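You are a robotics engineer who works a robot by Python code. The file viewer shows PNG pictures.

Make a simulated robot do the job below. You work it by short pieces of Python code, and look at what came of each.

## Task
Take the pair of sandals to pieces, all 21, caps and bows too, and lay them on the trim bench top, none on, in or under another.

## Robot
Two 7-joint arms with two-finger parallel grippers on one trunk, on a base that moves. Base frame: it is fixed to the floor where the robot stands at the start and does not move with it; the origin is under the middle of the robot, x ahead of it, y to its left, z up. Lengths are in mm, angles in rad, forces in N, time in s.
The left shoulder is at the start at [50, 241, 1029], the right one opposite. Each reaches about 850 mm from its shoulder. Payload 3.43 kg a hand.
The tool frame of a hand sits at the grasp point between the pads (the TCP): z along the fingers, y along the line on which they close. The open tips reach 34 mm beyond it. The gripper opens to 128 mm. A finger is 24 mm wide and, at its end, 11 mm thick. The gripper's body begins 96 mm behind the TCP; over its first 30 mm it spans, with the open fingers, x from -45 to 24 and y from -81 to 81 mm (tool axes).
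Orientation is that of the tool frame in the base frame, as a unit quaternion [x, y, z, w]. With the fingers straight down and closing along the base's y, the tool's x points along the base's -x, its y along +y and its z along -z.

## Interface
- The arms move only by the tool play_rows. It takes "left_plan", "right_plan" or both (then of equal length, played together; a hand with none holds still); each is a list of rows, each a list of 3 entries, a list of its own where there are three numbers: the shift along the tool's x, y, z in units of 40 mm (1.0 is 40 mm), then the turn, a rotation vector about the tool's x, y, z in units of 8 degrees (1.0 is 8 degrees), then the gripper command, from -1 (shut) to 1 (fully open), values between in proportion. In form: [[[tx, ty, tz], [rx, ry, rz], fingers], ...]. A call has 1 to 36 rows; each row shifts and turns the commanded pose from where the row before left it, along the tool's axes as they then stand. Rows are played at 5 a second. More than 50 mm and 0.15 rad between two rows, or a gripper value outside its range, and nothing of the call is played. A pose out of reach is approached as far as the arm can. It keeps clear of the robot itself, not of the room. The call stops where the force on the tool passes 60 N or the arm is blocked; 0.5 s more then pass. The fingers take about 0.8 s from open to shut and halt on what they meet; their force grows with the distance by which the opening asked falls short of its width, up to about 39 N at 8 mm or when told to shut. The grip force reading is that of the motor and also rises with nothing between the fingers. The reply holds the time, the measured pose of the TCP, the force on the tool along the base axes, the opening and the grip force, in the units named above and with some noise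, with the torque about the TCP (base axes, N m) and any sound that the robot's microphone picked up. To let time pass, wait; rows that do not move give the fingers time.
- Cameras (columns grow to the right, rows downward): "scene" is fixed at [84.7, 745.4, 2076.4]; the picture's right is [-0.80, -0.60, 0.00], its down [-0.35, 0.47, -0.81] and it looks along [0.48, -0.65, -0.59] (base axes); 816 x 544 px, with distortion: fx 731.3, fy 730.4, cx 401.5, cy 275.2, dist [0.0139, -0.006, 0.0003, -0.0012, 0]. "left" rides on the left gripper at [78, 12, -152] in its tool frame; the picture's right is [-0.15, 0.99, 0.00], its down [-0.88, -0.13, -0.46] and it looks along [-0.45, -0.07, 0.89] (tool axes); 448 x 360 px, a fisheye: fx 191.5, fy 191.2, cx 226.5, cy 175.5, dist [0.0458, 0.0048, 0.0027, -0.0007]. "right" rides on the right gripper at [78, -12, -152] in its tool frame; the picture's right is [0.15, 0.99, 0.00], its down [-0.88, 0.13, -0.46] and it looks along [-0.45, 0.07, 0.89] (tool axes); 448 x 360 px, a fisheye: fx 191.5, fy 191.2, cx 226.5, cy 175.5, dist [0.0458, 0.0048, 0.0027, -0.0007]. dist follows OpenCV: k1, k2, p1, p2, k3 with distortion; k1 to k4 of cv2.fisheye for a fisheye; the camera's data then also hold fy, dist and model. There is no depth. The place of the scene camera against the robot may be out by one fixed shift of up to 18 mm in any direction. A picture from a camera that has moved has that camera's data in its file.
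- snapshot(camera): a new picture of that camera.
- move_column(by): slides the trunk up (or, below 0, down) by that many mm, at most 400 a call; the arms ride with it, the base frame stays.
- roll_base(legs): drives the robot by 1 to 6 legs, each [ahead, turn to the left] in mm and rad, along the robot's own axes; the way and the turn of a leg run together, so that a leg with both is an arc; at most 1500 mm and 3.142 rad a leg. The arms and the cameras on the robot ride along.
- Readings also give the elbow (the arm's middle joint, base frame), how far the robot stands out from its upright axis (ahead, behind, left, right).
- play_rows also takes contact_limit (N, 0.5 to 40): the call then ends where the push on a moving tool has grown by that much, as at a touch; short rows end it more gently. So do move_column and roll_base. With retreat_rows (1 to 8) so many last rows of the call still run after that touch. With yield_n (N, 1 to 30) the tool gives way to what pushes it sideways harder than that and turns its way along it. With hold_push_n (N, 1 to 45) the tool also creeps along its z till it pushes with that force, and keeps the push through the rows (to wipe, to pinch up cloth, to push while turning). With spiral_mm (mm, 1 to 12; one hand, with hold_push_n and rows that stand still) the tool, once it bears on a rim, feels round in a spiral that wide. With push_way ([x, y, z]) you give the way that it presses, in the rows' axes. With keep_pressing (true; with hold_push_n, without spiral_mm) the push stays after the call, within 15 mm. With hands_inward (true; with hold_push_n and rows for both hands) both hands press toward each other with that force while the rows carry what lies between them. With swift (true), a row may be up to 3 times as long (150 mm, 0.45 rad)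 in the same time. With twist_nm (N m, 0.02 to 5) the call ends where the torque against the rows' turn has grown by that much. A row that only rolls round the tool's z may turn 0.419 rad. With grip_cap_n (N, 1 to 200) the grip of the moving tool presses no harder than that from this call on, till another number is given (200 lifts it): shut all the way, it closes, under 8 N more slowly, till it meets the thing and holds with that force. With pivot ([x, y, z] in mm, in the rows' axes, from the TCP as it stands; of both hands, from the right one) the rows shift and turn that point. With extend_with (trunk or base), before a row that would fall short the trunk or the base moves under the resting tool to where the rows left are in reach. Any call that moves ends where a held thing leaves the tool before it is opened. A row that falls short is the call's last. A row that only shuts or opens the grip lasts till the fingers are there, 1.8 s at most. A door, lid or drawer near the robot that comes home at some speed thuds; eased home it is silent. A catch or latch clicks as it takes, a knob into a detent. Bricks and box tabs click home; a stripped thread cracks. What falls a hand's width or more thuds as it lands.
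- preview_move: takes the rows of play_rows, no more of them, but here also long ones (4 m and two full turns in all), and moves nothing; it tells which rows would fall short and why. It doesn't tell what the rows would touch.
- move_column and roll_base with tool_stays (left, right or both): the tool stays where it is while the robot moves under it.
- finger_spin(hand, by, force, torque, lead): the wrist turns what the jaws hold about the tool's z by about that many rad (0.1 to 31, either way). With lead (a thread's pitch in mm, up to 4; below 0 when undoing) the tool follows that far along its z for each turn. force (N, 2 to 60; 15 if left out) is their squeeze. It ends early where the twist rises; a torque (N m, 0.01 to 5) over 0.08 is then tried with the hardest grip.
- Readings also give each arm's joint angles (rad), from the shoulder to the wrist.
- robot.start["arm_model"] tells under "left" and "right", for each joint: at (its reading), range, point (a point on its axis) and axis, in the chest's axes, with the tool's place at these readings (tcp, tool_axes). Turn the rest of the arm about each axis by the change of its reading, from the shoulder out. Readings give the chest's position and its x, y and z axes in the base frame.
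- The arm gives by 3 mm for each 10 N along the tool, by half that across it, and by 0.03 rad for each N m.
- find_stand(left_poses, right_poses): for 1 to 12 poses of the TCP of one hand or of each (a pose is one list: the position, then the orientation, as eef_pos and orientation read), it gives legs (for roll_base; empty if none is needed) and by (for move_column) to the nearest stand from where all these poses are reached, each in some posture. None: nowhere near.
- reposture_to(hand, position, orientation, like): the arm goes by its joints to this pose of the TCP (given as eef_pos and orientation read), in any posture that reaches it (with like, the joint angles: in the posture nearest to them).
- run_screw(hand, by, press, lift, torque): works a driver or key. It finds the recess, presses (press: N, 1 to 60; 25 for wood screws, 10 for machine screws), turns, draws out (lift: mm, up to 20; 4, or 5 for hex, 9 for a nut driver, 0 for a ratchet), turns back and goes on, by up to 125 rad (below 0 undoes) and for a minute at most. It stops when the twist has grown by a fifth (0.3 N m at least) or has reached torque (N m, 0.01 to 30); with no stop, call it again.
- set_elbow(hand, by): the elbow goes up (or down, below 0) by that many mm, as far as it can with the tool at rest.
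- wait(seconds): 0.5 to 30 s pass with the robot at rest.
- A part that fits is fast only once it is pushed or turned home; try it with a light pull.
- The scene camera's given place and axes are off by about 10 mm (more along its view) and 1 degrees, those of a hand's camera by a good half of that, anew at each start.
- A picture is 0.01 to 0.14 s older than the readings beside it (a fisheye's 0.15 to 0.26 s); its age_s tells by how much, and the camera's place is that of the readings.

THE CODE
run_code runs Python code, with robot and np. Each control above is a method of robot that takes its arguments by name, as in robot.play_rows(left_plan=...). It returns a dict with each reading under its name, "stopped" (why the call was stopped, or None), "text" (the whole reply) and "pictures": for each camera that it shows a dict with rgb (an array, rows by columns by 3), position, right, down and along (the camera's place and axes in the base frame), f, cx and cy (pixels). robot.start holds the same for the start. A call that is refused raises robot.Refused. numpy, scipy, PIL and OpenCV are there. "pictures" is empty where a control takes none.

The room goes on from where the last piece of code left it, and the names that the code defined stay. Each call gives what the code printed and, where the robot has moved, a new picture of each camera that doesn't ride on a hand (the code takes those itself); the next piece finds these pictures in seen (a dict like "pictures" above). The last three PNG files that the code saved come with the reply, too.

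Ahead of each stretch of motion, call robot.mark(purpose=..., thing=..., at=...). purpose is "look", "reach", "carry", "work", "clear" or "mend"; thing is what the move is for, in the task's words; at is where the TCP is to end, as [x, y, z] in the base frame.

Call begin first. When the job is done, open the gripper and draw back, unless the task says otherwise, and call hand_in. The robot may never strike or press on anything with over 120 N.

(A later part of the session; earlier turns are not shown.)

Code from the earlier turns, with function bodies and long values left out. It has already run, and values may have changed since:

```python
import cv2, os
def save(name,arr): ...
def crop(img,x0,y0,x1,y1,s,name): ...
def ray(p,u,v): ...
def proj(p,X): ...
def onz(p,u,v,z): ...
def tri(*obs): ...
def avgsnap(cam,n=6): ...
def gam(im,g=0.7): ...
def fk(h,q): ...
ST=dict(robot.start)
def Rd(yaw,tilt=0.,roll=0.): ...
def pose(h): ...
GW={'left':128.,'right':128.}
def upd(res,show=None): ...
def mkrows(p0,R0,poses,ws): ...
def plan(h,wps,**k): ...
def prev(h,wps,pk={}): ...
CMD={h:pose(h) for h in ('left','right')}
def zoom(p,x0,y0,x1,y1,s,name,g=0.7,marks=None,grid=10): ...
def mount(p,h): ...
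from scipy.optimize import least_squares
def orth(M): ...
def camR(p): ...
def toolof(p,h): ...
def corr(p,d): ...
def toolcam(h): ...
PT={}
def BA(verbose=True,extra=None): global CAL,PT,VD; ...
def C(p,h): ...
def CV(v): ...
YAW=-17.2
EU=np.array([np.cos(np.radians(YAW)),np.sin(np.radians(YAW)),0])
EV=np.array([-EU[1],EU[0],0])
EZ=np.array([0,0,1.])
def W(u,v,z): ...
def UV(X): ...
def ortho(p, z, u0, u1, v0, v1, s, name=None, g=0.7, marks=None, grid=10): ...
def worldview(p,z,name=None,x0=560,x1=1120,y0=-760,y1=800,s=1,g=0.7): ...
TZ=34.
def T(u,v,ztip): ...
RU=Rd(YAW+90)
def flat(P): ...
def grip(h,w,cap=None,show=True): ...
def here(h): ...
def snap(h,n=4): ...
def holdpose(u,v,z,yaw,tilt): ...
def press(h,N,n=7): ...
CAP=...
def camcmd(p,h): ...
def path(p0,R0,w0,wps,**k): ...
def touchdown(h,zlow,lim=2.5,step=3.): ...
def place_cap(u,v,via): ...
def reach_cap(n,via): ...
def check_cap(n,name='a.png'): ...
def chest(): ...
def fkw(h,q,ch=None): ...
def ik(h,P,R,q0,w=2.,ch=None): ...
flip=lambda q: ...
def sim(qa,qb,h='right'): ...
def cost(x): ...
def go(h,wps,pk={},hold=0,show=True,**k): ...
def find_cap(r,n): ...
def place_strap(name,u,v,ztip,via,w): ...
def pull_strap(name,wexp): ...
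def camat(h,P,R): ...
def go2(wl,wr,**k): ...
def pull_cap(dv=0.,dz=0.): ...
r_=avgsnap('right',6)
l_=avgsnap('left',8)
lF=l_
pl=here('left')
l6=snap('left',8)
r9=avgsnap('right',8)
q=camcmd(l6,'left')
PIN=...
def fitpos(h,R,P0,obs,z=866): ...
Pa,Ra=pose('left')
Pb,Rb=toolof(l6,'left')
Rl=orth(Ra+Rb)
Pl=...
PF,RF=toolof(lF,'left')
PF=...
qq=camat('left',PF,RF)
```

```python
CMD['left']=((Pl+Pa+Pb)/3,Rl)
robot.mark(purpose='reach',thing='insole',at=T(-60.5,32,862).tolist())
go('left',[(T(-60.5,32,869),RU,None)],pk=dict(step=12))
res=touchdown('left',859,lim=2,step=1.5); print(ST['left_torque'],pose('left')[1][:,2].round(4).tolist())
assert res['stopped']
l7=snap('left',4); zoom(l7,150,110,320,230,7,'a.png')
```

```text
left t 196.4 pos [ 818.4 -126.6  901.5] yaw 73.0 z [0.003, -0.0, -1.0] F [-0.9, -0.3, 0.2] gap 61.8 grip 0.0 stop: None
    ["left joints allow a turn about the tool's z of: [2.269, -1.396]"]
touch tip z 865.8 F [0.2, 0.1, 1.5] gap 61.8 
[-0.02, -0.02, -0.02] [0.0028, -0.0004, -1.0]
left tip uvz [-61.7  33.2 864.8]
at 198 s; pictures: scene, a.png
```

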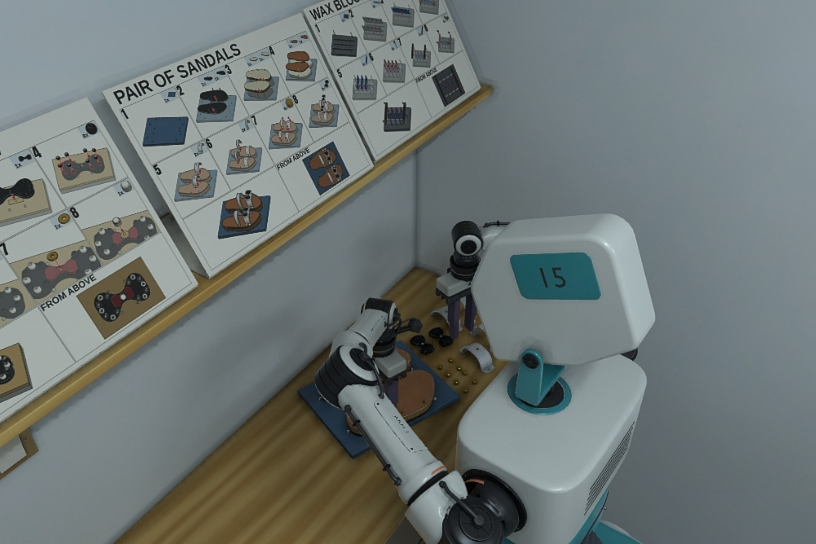

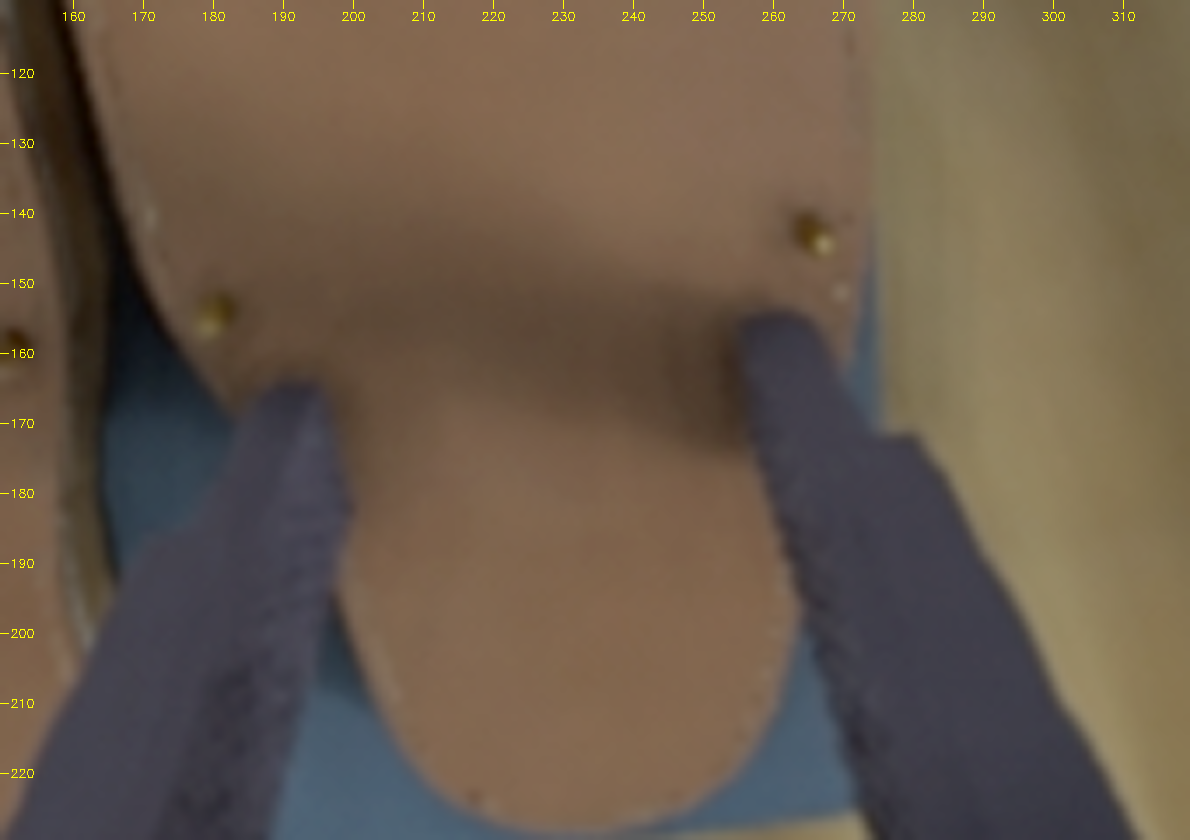

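```python
def rel(h,steps,show=True,**k):
    p,R=CMD[h]; ps=[];ws=[];q=p.copy()
    for d,w in steps: q=q+np.array(d,float); ps.append((q,R)); ws.append(w)
    res=upd(robot.play_rows(**{h+'_plan':mkrows(p,R,ps,ws)},**k),h if show else None); GW[h]=ws[-1]
    CMD[h]=(q,R) if not res['stopped'] else (pose(h)[0],R); return res
Z0=np.zeros(3)
zt=here('left')[2]-TZ
res=rel('left',[(EZ*1.0,108),(Z0,108),(-EZ*1.5,108),(-EZ*1.4,108)],contact_limit=3)
l8=snap('left',4); 
robot.mark(purpose='work',thing='insole',at=(here('left')+[0,0,12]).tolist())
if not res['stopped']:
    grip('left',0,25); print(ST['left_torque'])
    l9=snap('left',4); save('a.png',np.vstack([zoom(l8,140,110,320,220,6,'t.png'),zoom(l9,140,110,320,220,6,'t.png')])); os.remove('t.png')
```

```text
left t 199.2 pos [ 818.4 -126.9  897. ] yaw 73.0 z [0.003, -0.0, -1.0] F [-0.4, 0.3, 0.6] gap 107.6 grip 0.0 stop: None
    ["left joints allow a turn about the tool's z of: [2.269, -1.396]"]
left tip uvz [-60.8  32.8 863. ]
left t 200.3 pos [ 818.3 -127.   897. ] yaw 73.0 z [0.002, 0.001, -1.0] F [-0.1, -0.4, -0.4] gap 97.5 grip 23.1 stop: None
    ["left joints allow a turn about the tool's z of: [2.269, -1.396]"]
[0.02, 0.02, 0.01]
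left tip uvz [-60.8  32.7 862.9]
at 200 s; pictures: scene, a.png
```

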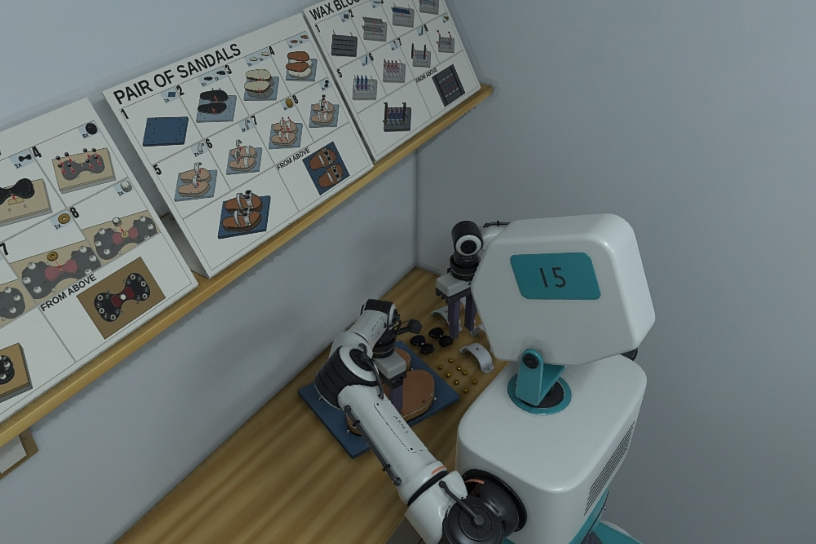

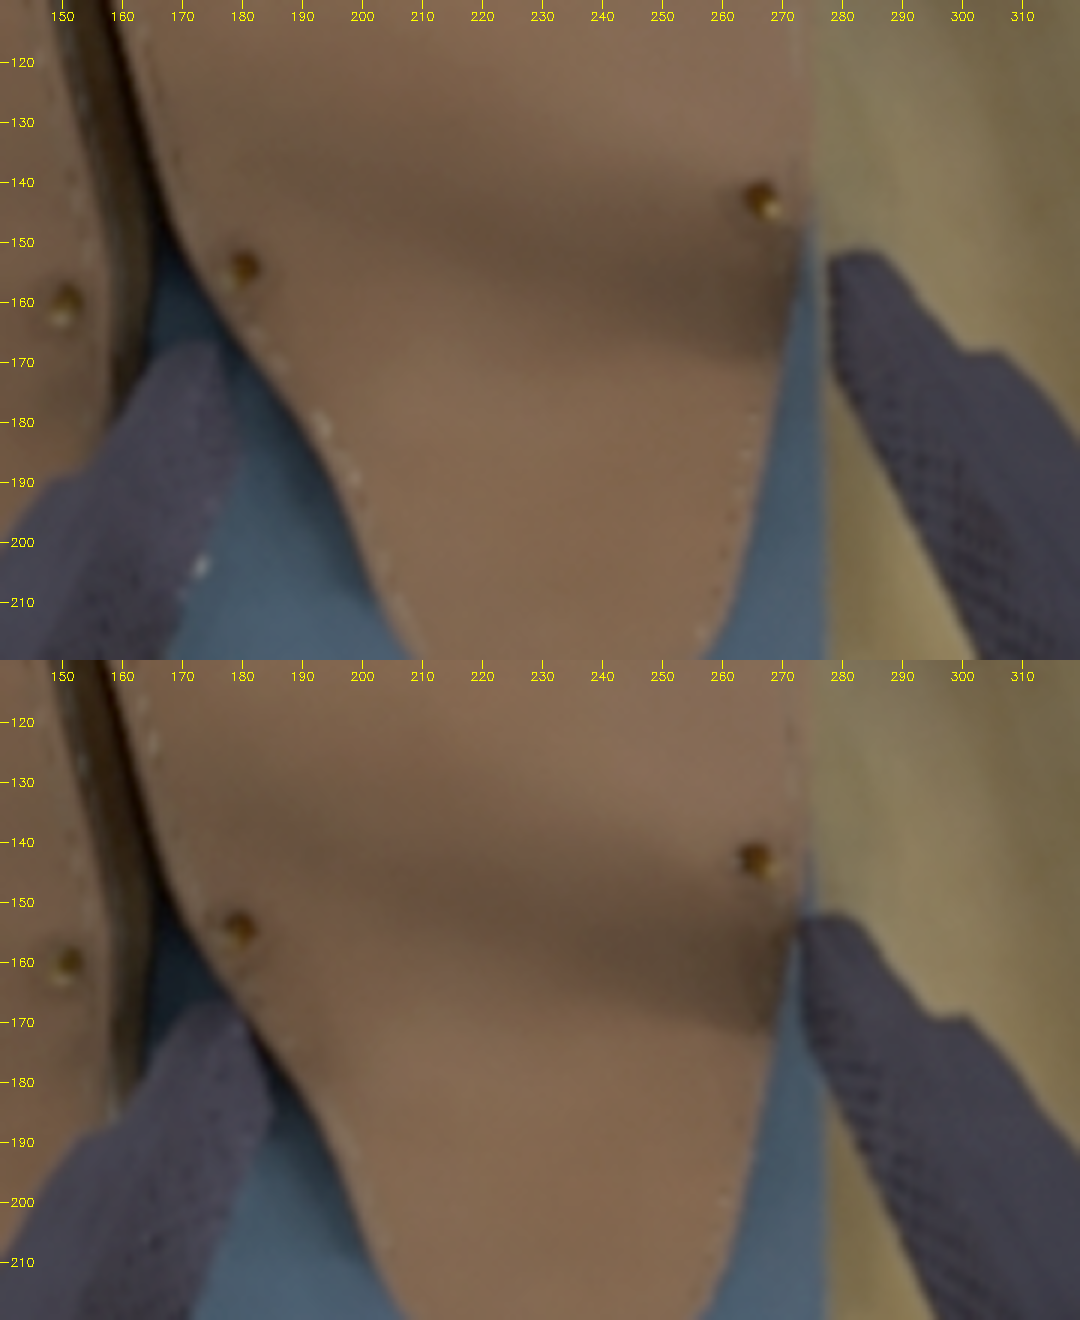

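```python
res=go('left',[(here('left')+[0,0,12],None,None)],pk=dict(step=3),contact_limit=6,hold=2); print(ST['left_torque'])
l10=avgsnap('left',4); r10=avgsnap('right',6)
zoom(l10,120,10,320,230,4,'a.png'); save('b.png',np.hstack([zoom(r9,280,90,430,240,5,'t.png'),zoom(r10,280,90,430,240,5,'t.png')])); os.remove('t.png')
s_=avgsnap('scene',4); zoom(s_,320,340,460,450,7,'c.png')
```

```text
left t 202.1 pos [ 818.6 -128.2  909. ] yaw 73.0 z [0.003, -0.0, -1.0] F [0.8, 0.1, -0.1] gap 97.5 grip 23.3 stop: None
    ["left joints allow a turn about the tool's z of: [2.269, -1.396]"]
[0.01, 0.01, 0.0]
at 202 s; pictures: scene, a.png, b.png, c.png
```

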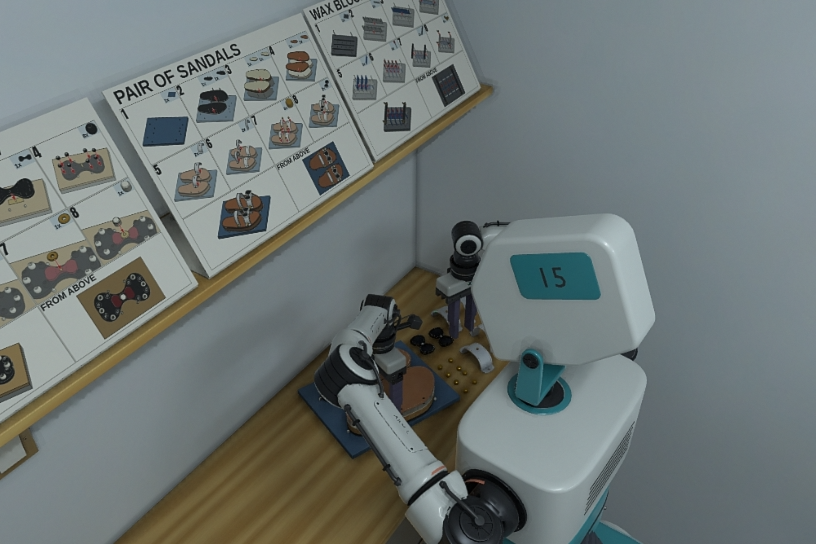

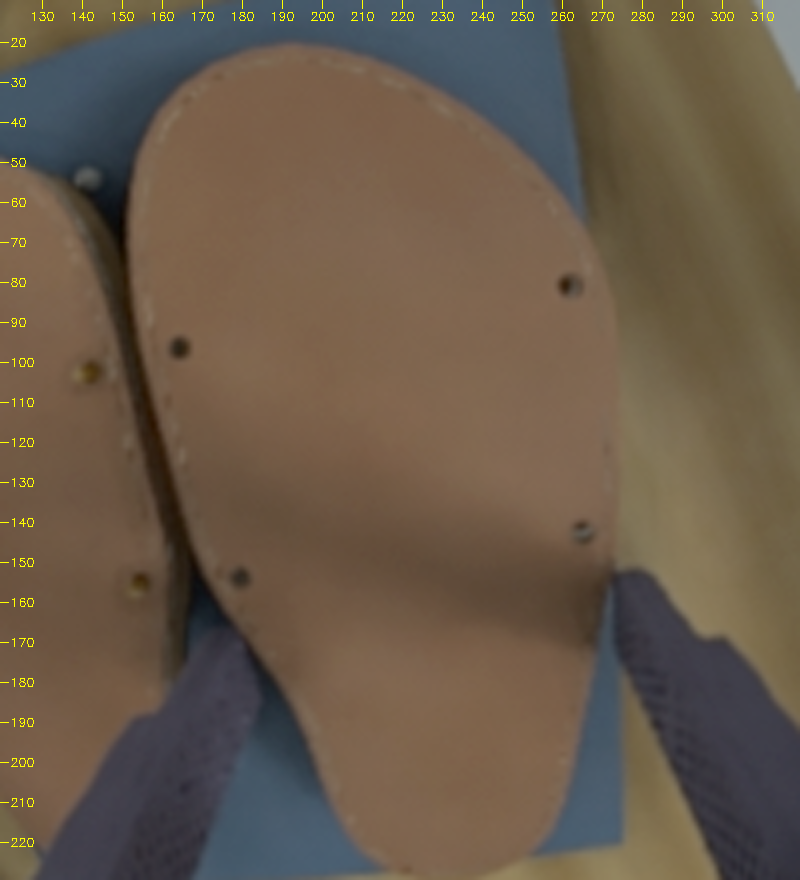

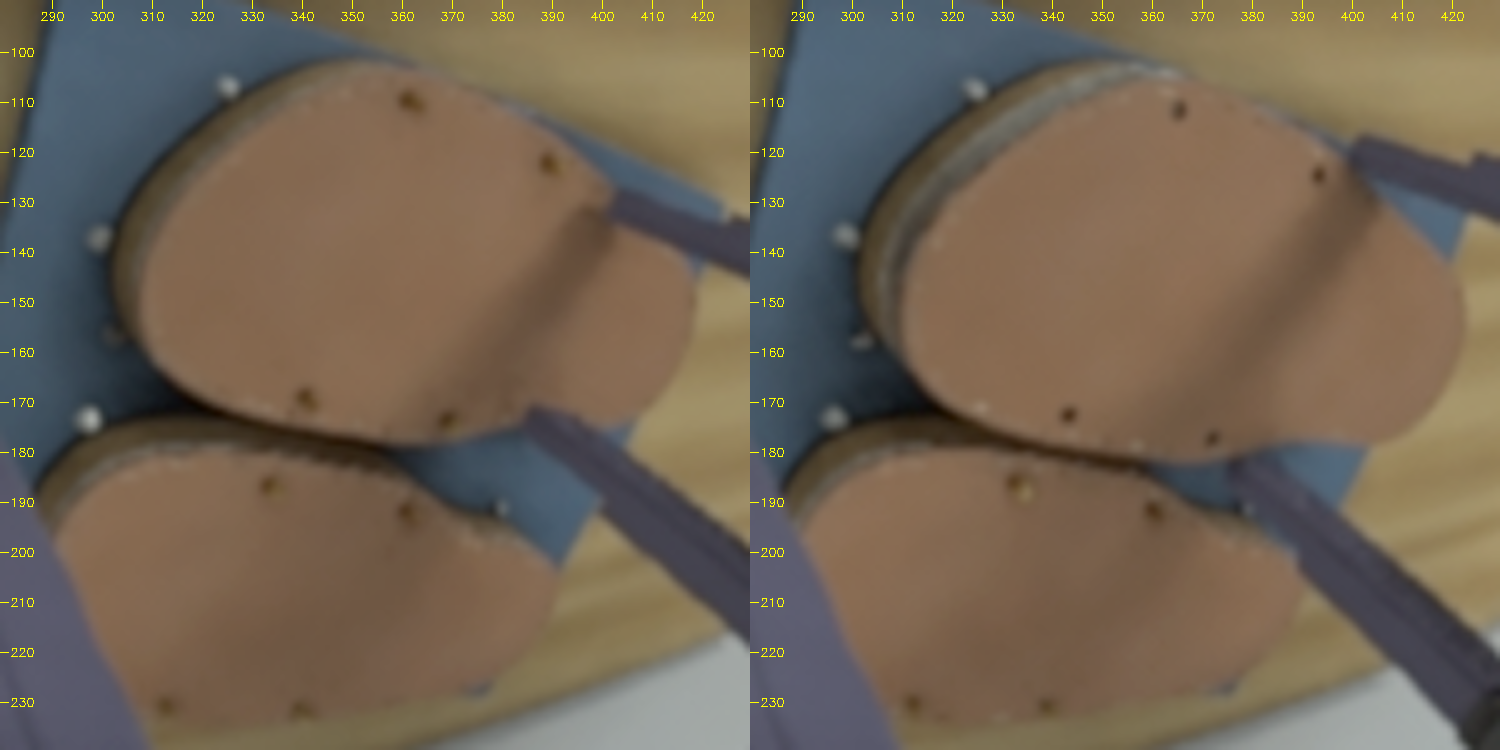

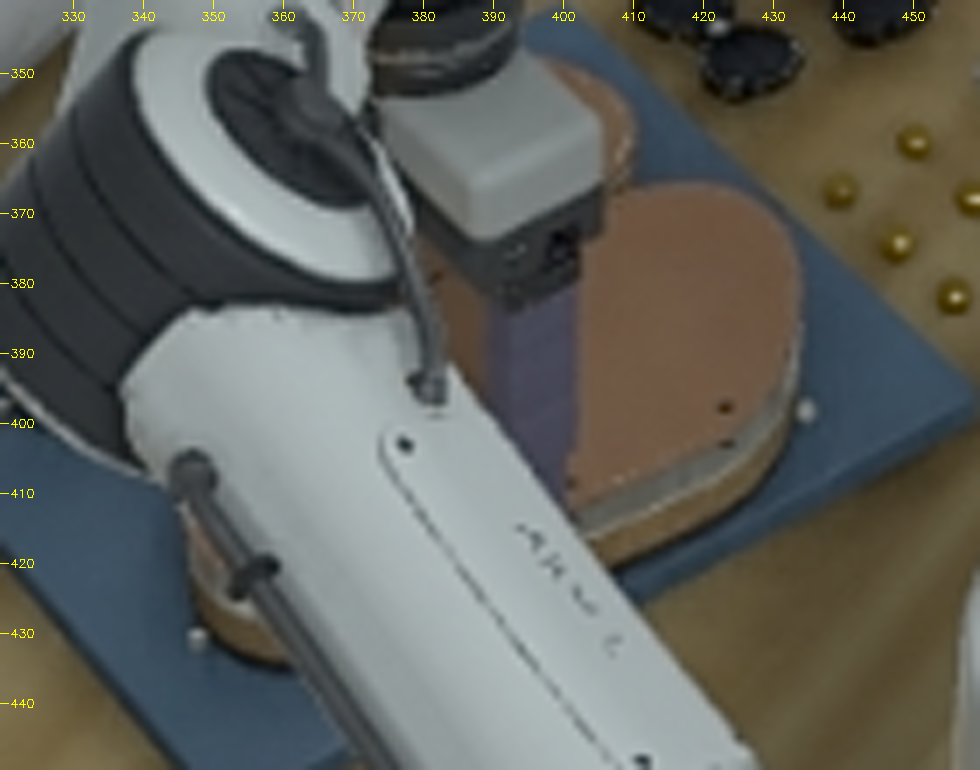

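```python
BY=3.9; EA=np.array([np.cos(np.radians(BY)),np.sin(np.radians(BY)),0]); EB=np.array([-EA[1],EA[0],0]); RB=Rd(90+BY)
def B(a,b,ztip): return np.array([636.,0,0])+a*EA+b*EB+(ztip+TZ)*EZ
robot.mark(purpose='carry',thing='insole',at=B(75,450,822).tolist())
res=go('left',[(T(-60.5,36,895),None,None),(T(-75,150,897),Rd(YAW+96),None),(B(75,450,865),RB,None),(B(75,450,828),None,None)],pk=dict(step=32))
print(ST['left_joint angles'],ST['left_elbow'])
l11=avgsnap('left',4); zoom(l11,80,0,380,260,4,'a.png')
assert not res['stopped']
touchdown('left',817,lim=2.5,step=2.5)
```

```text
left t 207.2 pos [678.3 454.8 861.1] yaw 93.7 z [-0.003, -0.0, -1.0] F [-0.6, 0.6, -0.6] gap 97.5 grip 22.8 stop: None
    ["left joints allow a turn about the tool's z of: [1.745, -4.189]"]
[1.957, 1.677, -2.073, 1.916, -1.648, 1.473, -1.255] [384.2, 507.2, 1126.8]
touch tip z 820.3 F [0.4, 0.3, 1.6] gap 97.5
at 209 s; pictures: scene, a.png
```

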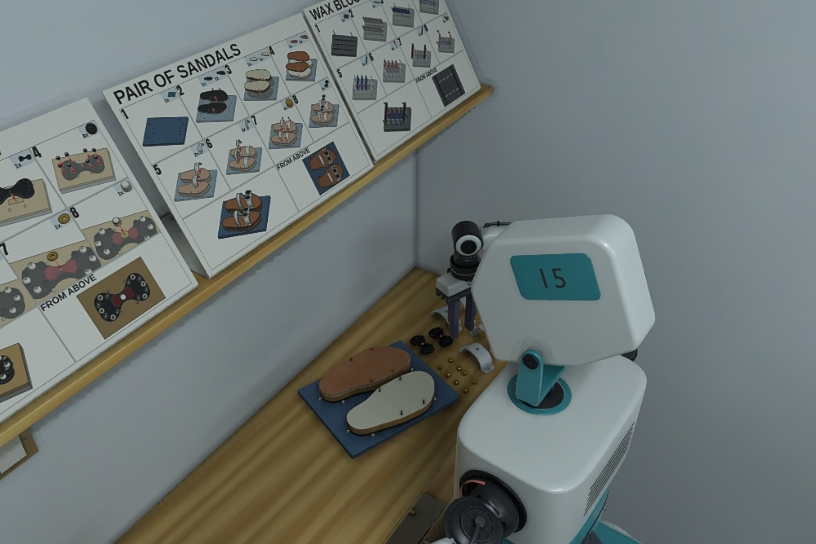

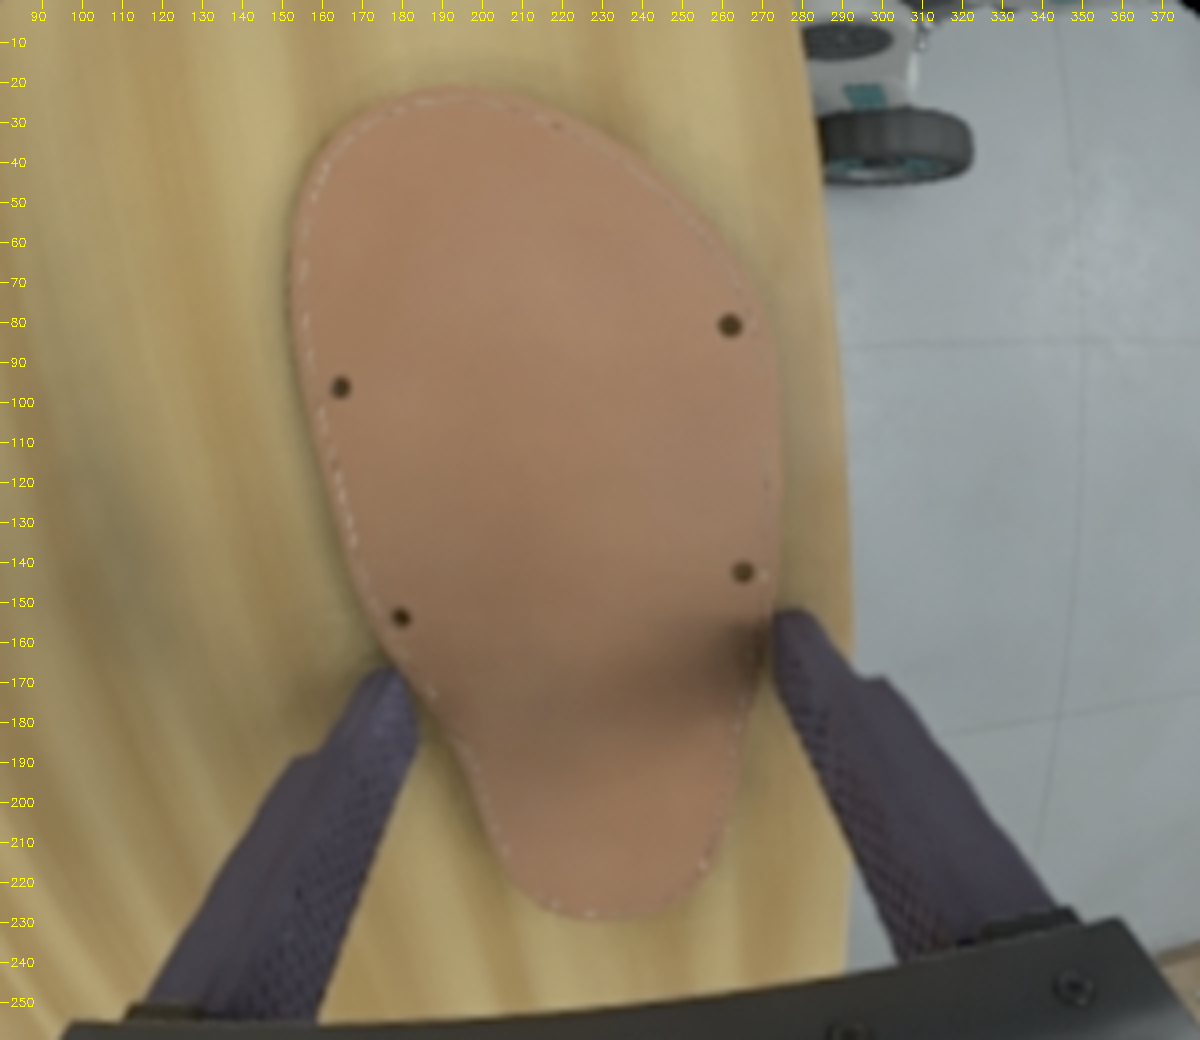

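```python
robot.mark(purpose='clear',thing='insole',at=B(75,450,860).tolist())
grip('left',108,show=False)
robot.mark(purpose='reach',thing='midsole',at=T(-60.5,33,846).tolist())
go('left',[(B(75,450,865),None,108),(T(-70,130,897),Rd(YAW+95),None),(T(-60.5,33,895),RU,None),(T(-60.5,33,868),None,None)])
print(ST['left_joint angles'])
touchdown('left',846,lim=3,step=5)
l12=avgsnap('left',4); zoom(l12,120,50,320,230,5,'a.png',marks=proj(camcmd(l12,'left'),[W(*PIN[n],862) for n in PIN]))
```

```text
left t 213.7 pos [ 818.1 -126.8  903.4] yaw 73.0 z [0.002, 0.001, -1.0] F [0.3, -0.5, -0.3] gap 108.4 grip 0.3 stop: None
    ["left joints allow a turn about the tool's z of: [2.269, -3.84]"]
[1.719, -0.113, -1.806, 1.152, -1.332, 1.405, -0.644]
NO TOUCH tip z 846.0 F [-0.2, -0.2, 0.3] gap 108.4
at 215 s; pictures: scene, a.png
```

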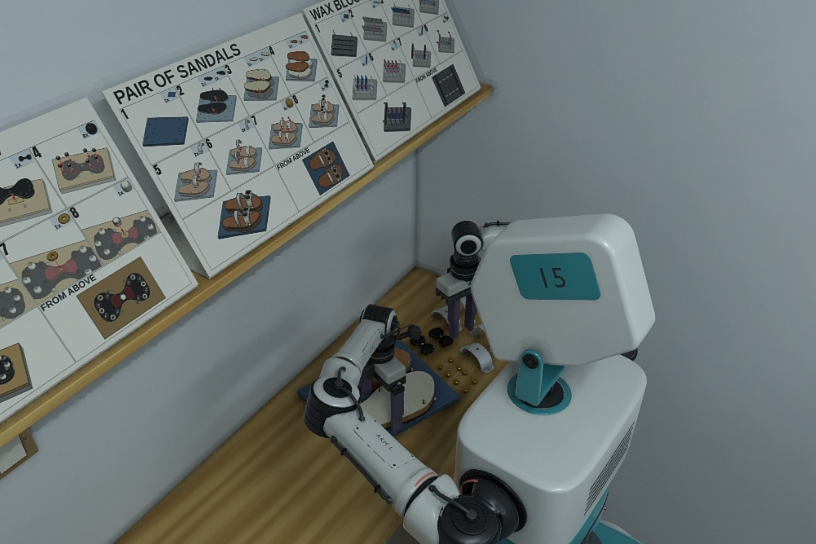

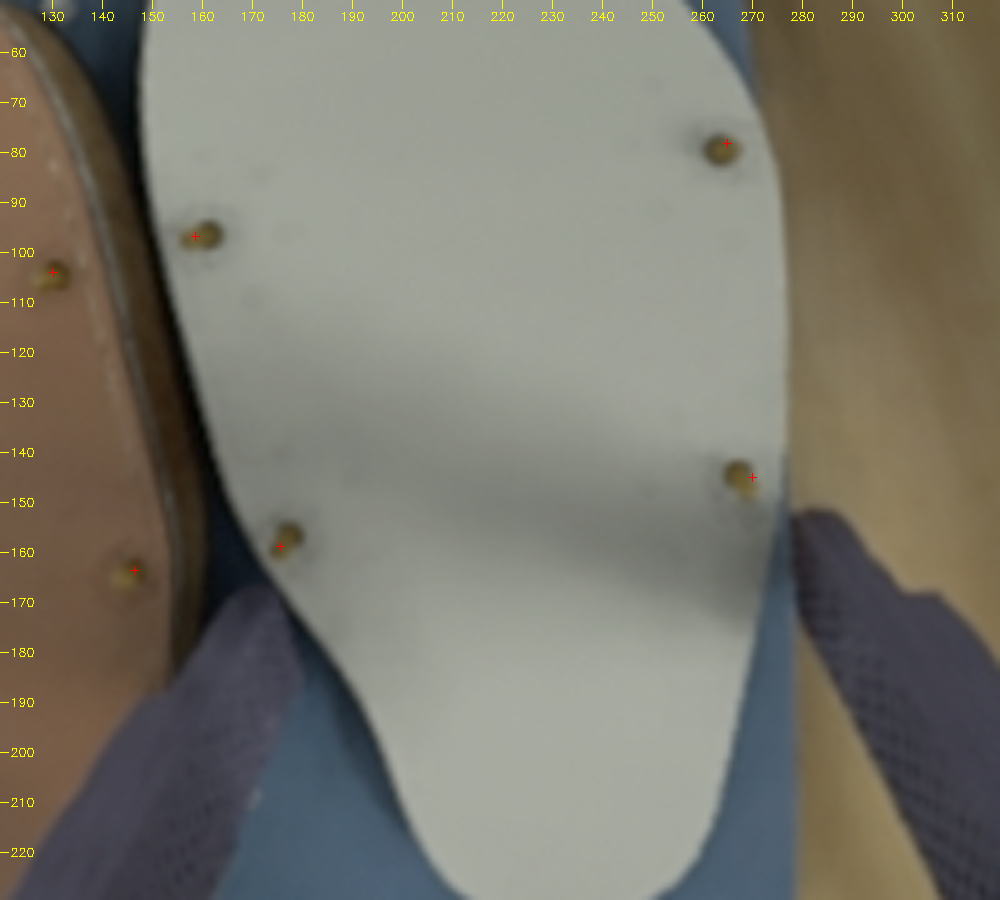

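```python
robot.mark(purpose='work',thing='midsole',at=(here('left')+[0,0,42]).tolist())
r11=avgsnap('right',4)
grip('left',0,28); print(ST['left_torque'])
res=go('left',[(here('left')+[0,0,16],None,None)],pk=dict(step=4),contact_limit=7); print(ST['left_torque'])
r12=avgsnap('right',6)
save('b.png',np.hstack([zoom(r11,280,90,430,240,5,'t.png',g=0.55),zoom(r12,280,90,430,240,5,'t.png',g=0.55)])); os.remove('t.png')
s_=avgsnap('scene',4); zoom(s_,340,350,460,450,8,'c.png')
```

```text
left t 216.6 pos [ 817.7 -126.8  881.1] yaw 72.8 z [0.002, 0.001, -1.0] F [-0.6, -0.5, 1.0] gap 97.5 grip 22.0 stop: None
    ["left joints allow a turn about the tool's z of: [2.269, -3.665]"]
[-0.04, 0.03, -0.05]
left t 218.2 pos [ 819.1 -126.1  897.9] yaw 72.8 z [0.0, 0.003, -1.0] F [0.0, -0.9, -1.0] gap 97.5 grip 22.4 stop: None
    ["left joints allow a turn about the tool's z of: [2.269, -3.84]"]
[0.06, -0.01, 0.04]
at 218 s; pictures: scene, b.png, c.png
```

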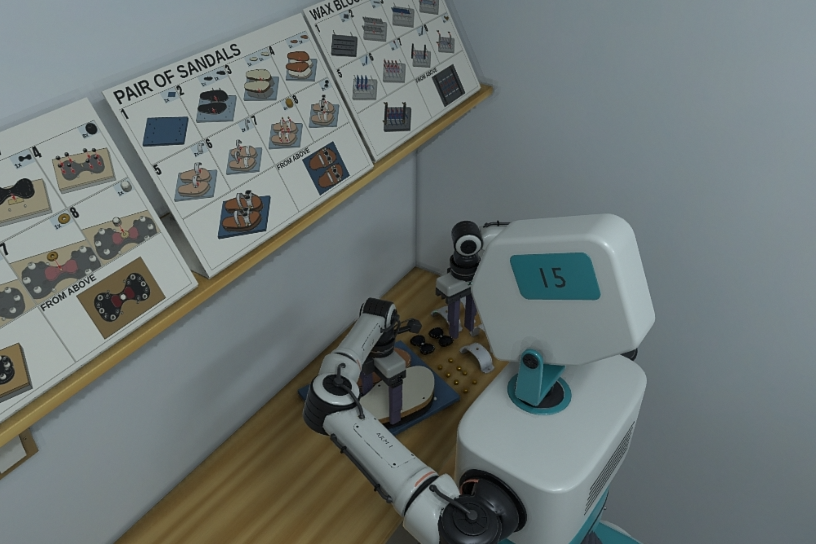

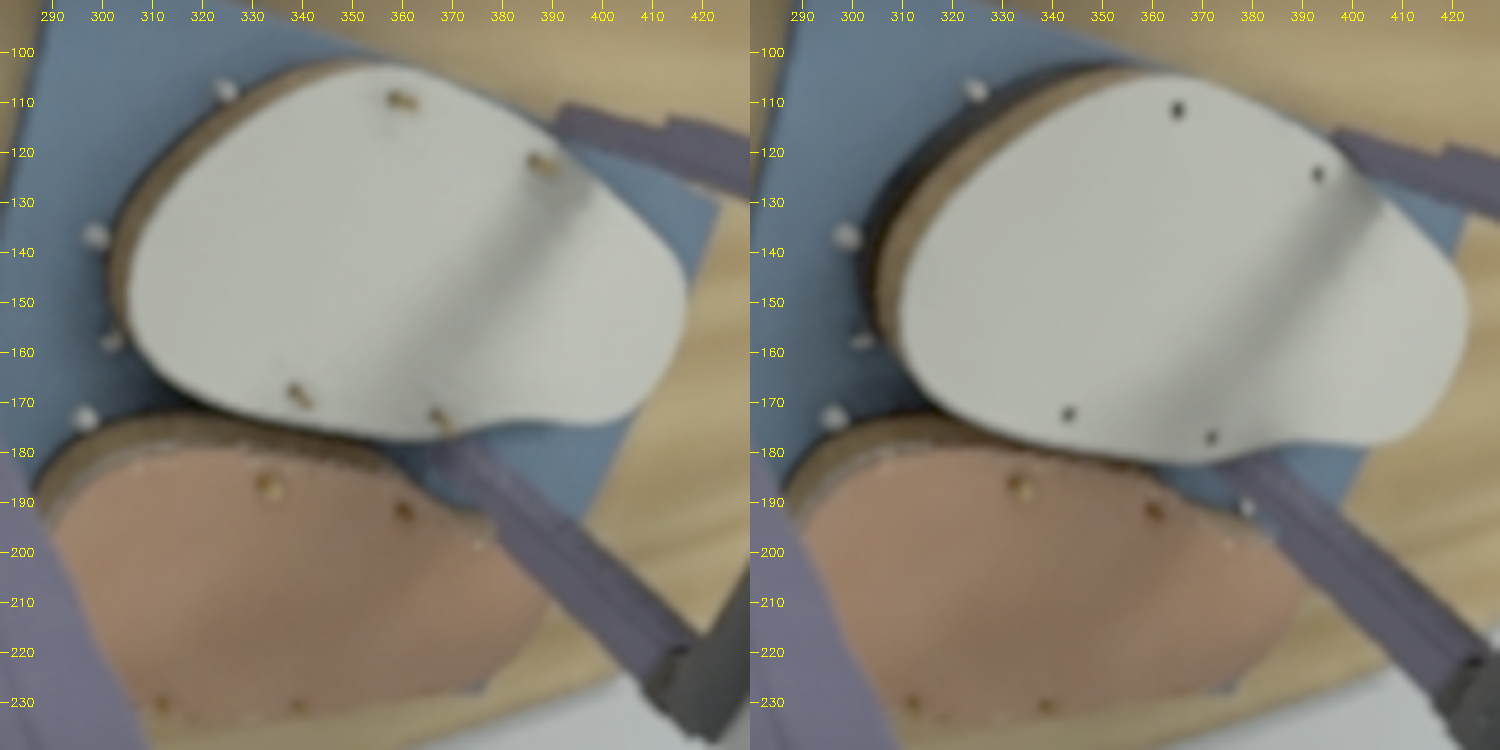

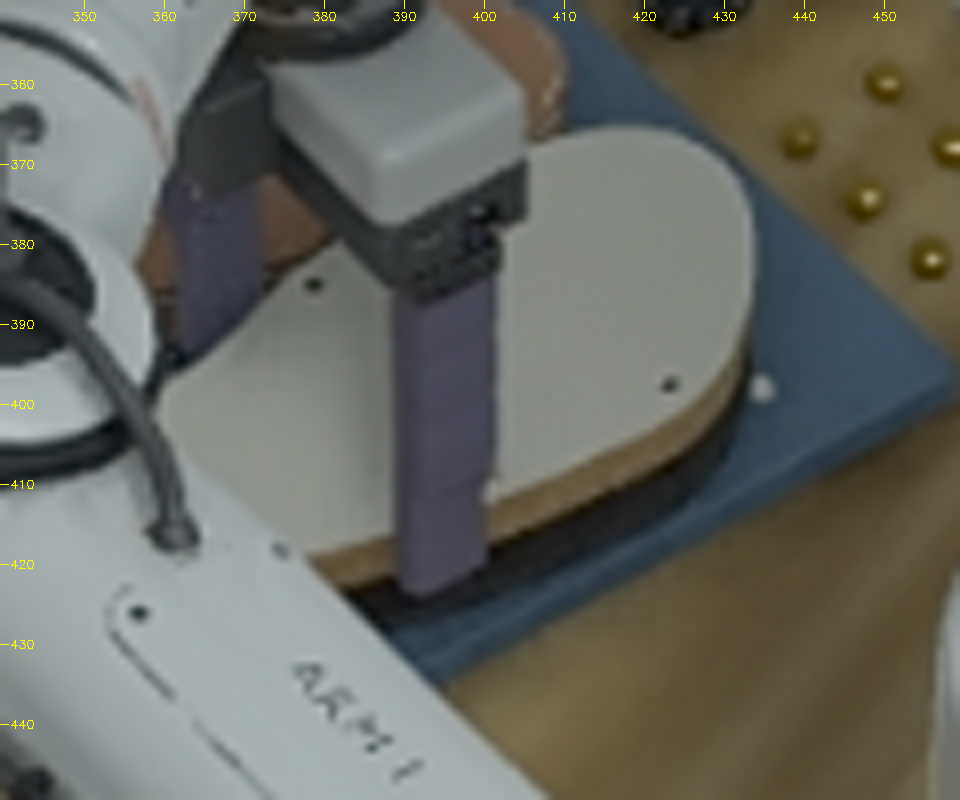

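```python
res=go('left',[(T(-60.5,33,886),None,None)],pk=dict(step=5,ease=(False,False)),contact_limit=7); assert not res['stopped']
r13=avgsnap('right',4); zoom(r13,280,90,448,240,5,'b.png',g=0.55)
robot.mark(purpose='carry',thing='midsole',at=B(200,450,828).tolist())
res=go('left',[(T(-60.5,40,900),None,None),(T(-60,150,902),Rd(YAW+96),None),(B(200,450,875),RB,None),(B(200,450,836),None,None)],pk=dict(step=36))
assert not res['stopped']
touchdown('left',822,lim=3,step=3)
l13=avgsnap('left',4); zoom(l13,80,0,420,260,3,'a.png')
```

```text
left t 219.7 pos [ 819.4 -125.5  922.6] yaw 73.0 z [0.0, 0.003, -1.0] F [0.3, 0.0, 0.1] gap 97.5 grip 22.1 stop: None
    ["left joints allow a turn about the tool's z of: [2.269, -3.84]"]
left t 224.1 pos [802.6 462.8 869.7] yaw 93.9 z [-0.003, -0.003, -1.0] F [0.4, 0.0, -1.9] gap 97.5 grip 22.1 stop: None
    ["left joints allow a turn about the tool's z of: [1.571, -4.363]"]
touch tip z 824.9 F [0.7, 0.4, -0.4] gap 97.5
at 226 s; pictures: scene, b.png, a.png
```

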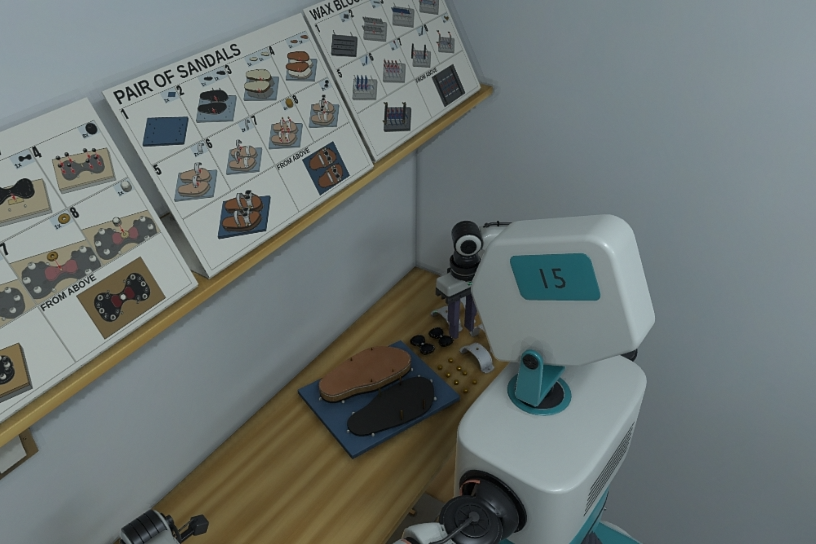

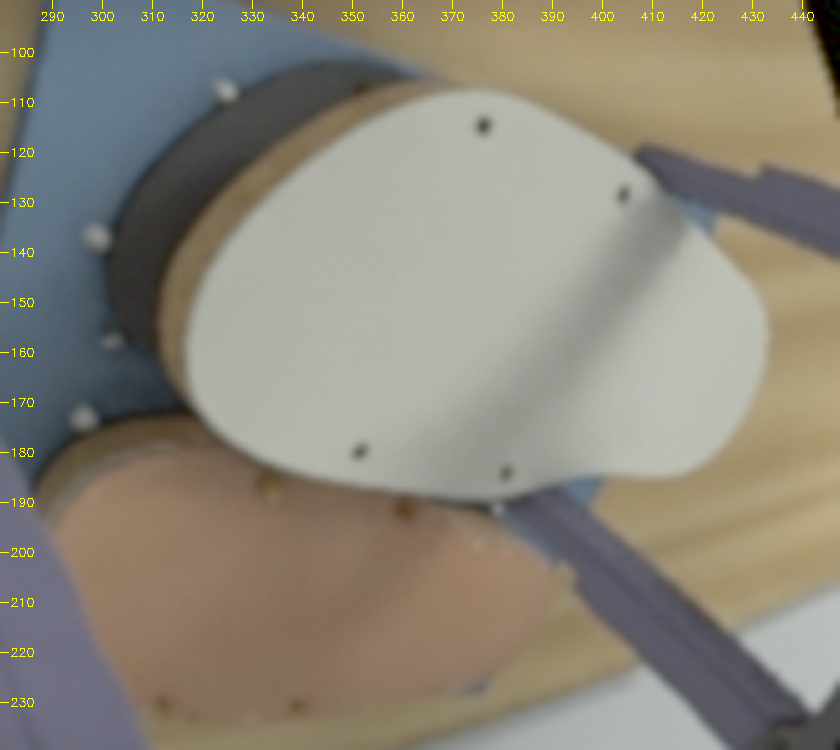

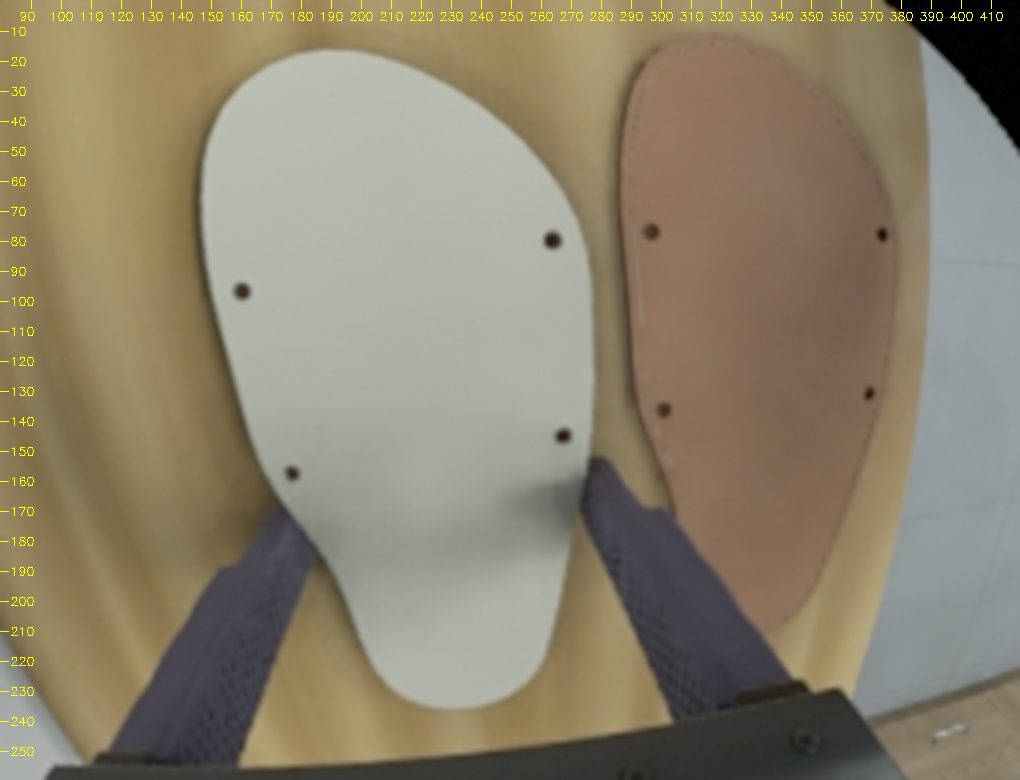

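```python
robot.mark(purpose='clear',thing='midsole',at=B(200,450,870).tolist())
grip('left',106,show=False)
robot.mark(purpose='reach',thing='outsole',at=T(-60.7,35,834.5).tolist())
go('left',[(B(200,450,875),None,106),(T(-62,130,897),Rd(YAW+95),None),(T(-60.7,35,895),RU,None),(T(-60.7,35,864),None,None)])
touchdown('left',834,lim=3,step=5)
l14=avgsnap('left',4); zoom(l14,120,50,320,230,5,'a.png',g=0.5)
s_=avgsnap('scene',4); zoom(s_,340,350,460,450,8,'c.png',g=0.5)
```

```text
left t 230.7 pos [ 818.9 -123.8  896.6] yaw 73.0 z [-0.002, 0.003, -1.0] F [-0.2, -0.2, -0.3] gap 106.6 grip 0.0 stop: None
    ["left joints allow a turn about the tool's z of: [2.269, -3.84]"]
touch tip z 836.9 F [-0.3, 0.1, 0.4] gap 106.6
at 233 s; pictures: scene, a.png, c.png
```

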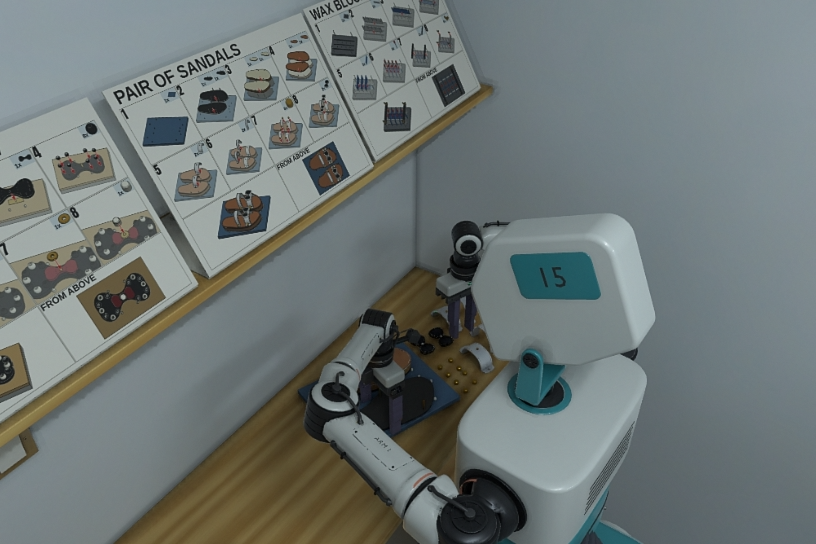

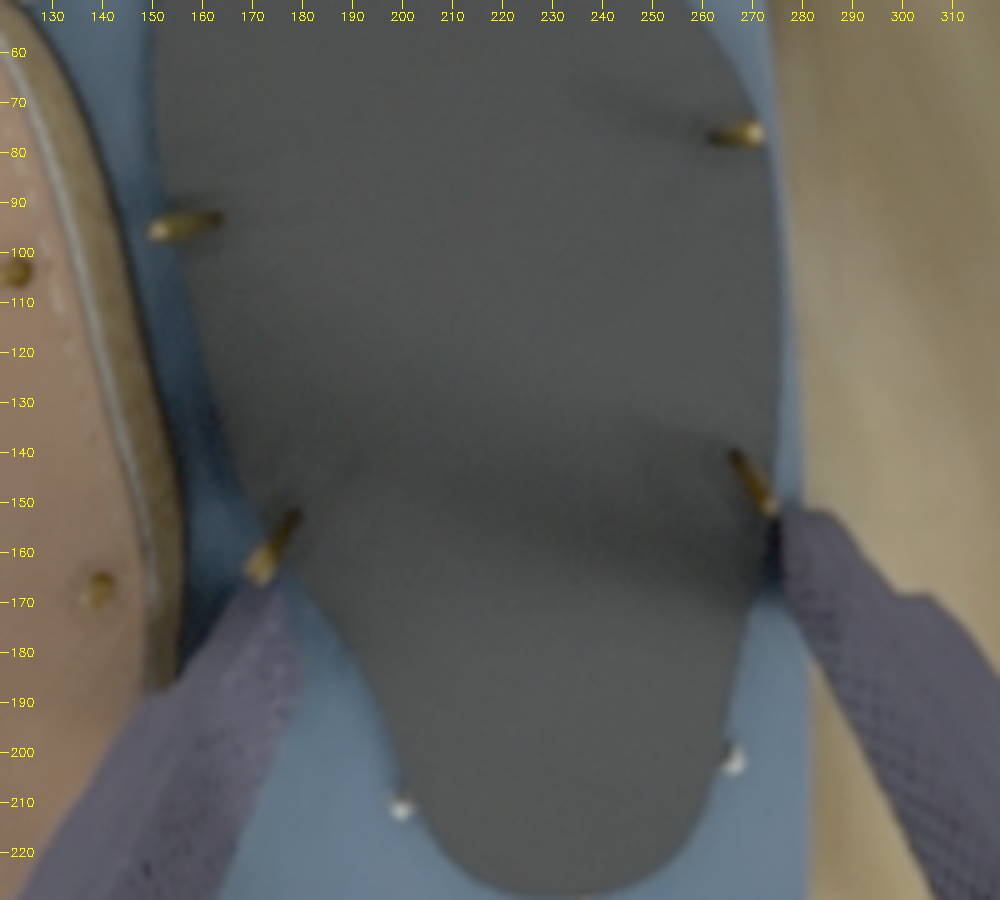

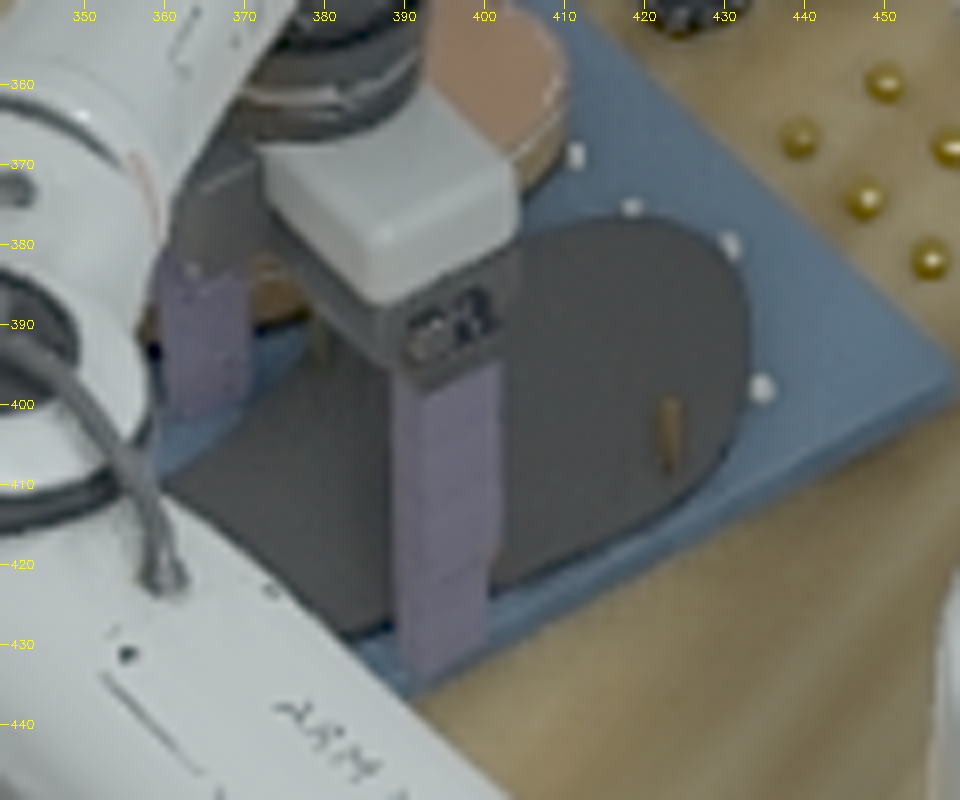

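```python
tl=corr(toolcam('left'),CAL['left'])
def onx(p,u,v,x): o,d=ray(p,u,v); return o+d*(x-o[0])/d[0]
for uv in ((277,151.5),(286,151.5),(298.5,168.5),(305,168.3),(148.5,188),(153,187),(166,167.5),(175.5,167)): print(uv,onx(tl,*uv,12),onx(tl,*uv,13.5))
print(ST['left_torque'],ST['left_contact_force'],UV(pose('left')[0])-[0,0,34],UV(toolof(l14,'left')[0])-[0,0,34])
Pq=fitpos('left',RU,CMD['left'][0],dict(FIi=(139.8,167),FTi=(122.8,104.3)),z=866); print(UV(Pq)-[0,0,34])
qq=camat('left',Pq,RU); qq['rgb']=l14['rgb']; ortho(qq,865,-30,40,-20,70,10,'a.png',g=0.5); ortho(qq,841,-130,40,-70,125,6,'b.png',g=0.5,marks=list(PIN.values()))
```

```text
(277, 151.5) [12.  53.9 34.5] [13.5 53.1 30.6]
(286, 151.5) [12.  62.6 31.3] [13.5 61.6 27.4]
(298.5, 168.5) [12.  61.8 -9.9] [ 13.5  60.8 -12.9]
(305, 168.3) [ 12.   67.1 -11.2] [ 13.5  65.9 -14.1]
(148.5, 188) [ 12.  -68.2  -8.4] [ 13.5 -66.5 -11.3]
(153, 187) [ 12.  -63.9  -7.6] [ 13.5 -62.3 -10.6]
(166, 167.5) [ 12.  -64.2  34.6] [ 13.5 -62.6  30.7]
(175.5, 167) [ 12.  -52.4  31.7] [ 13.5 -51.   27.9]
[-0.01, -0.01, -0.01] [-0.3, 0.1, 0.4] [-61.8  36.2 836.9] [-59.9  36.  837. ]
fit shift uvz [-1.1 -0.4  1.6] rms 0.29
[-61.8  34.6 838.5]
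at 233 s; pictures: a.png, b.png
```

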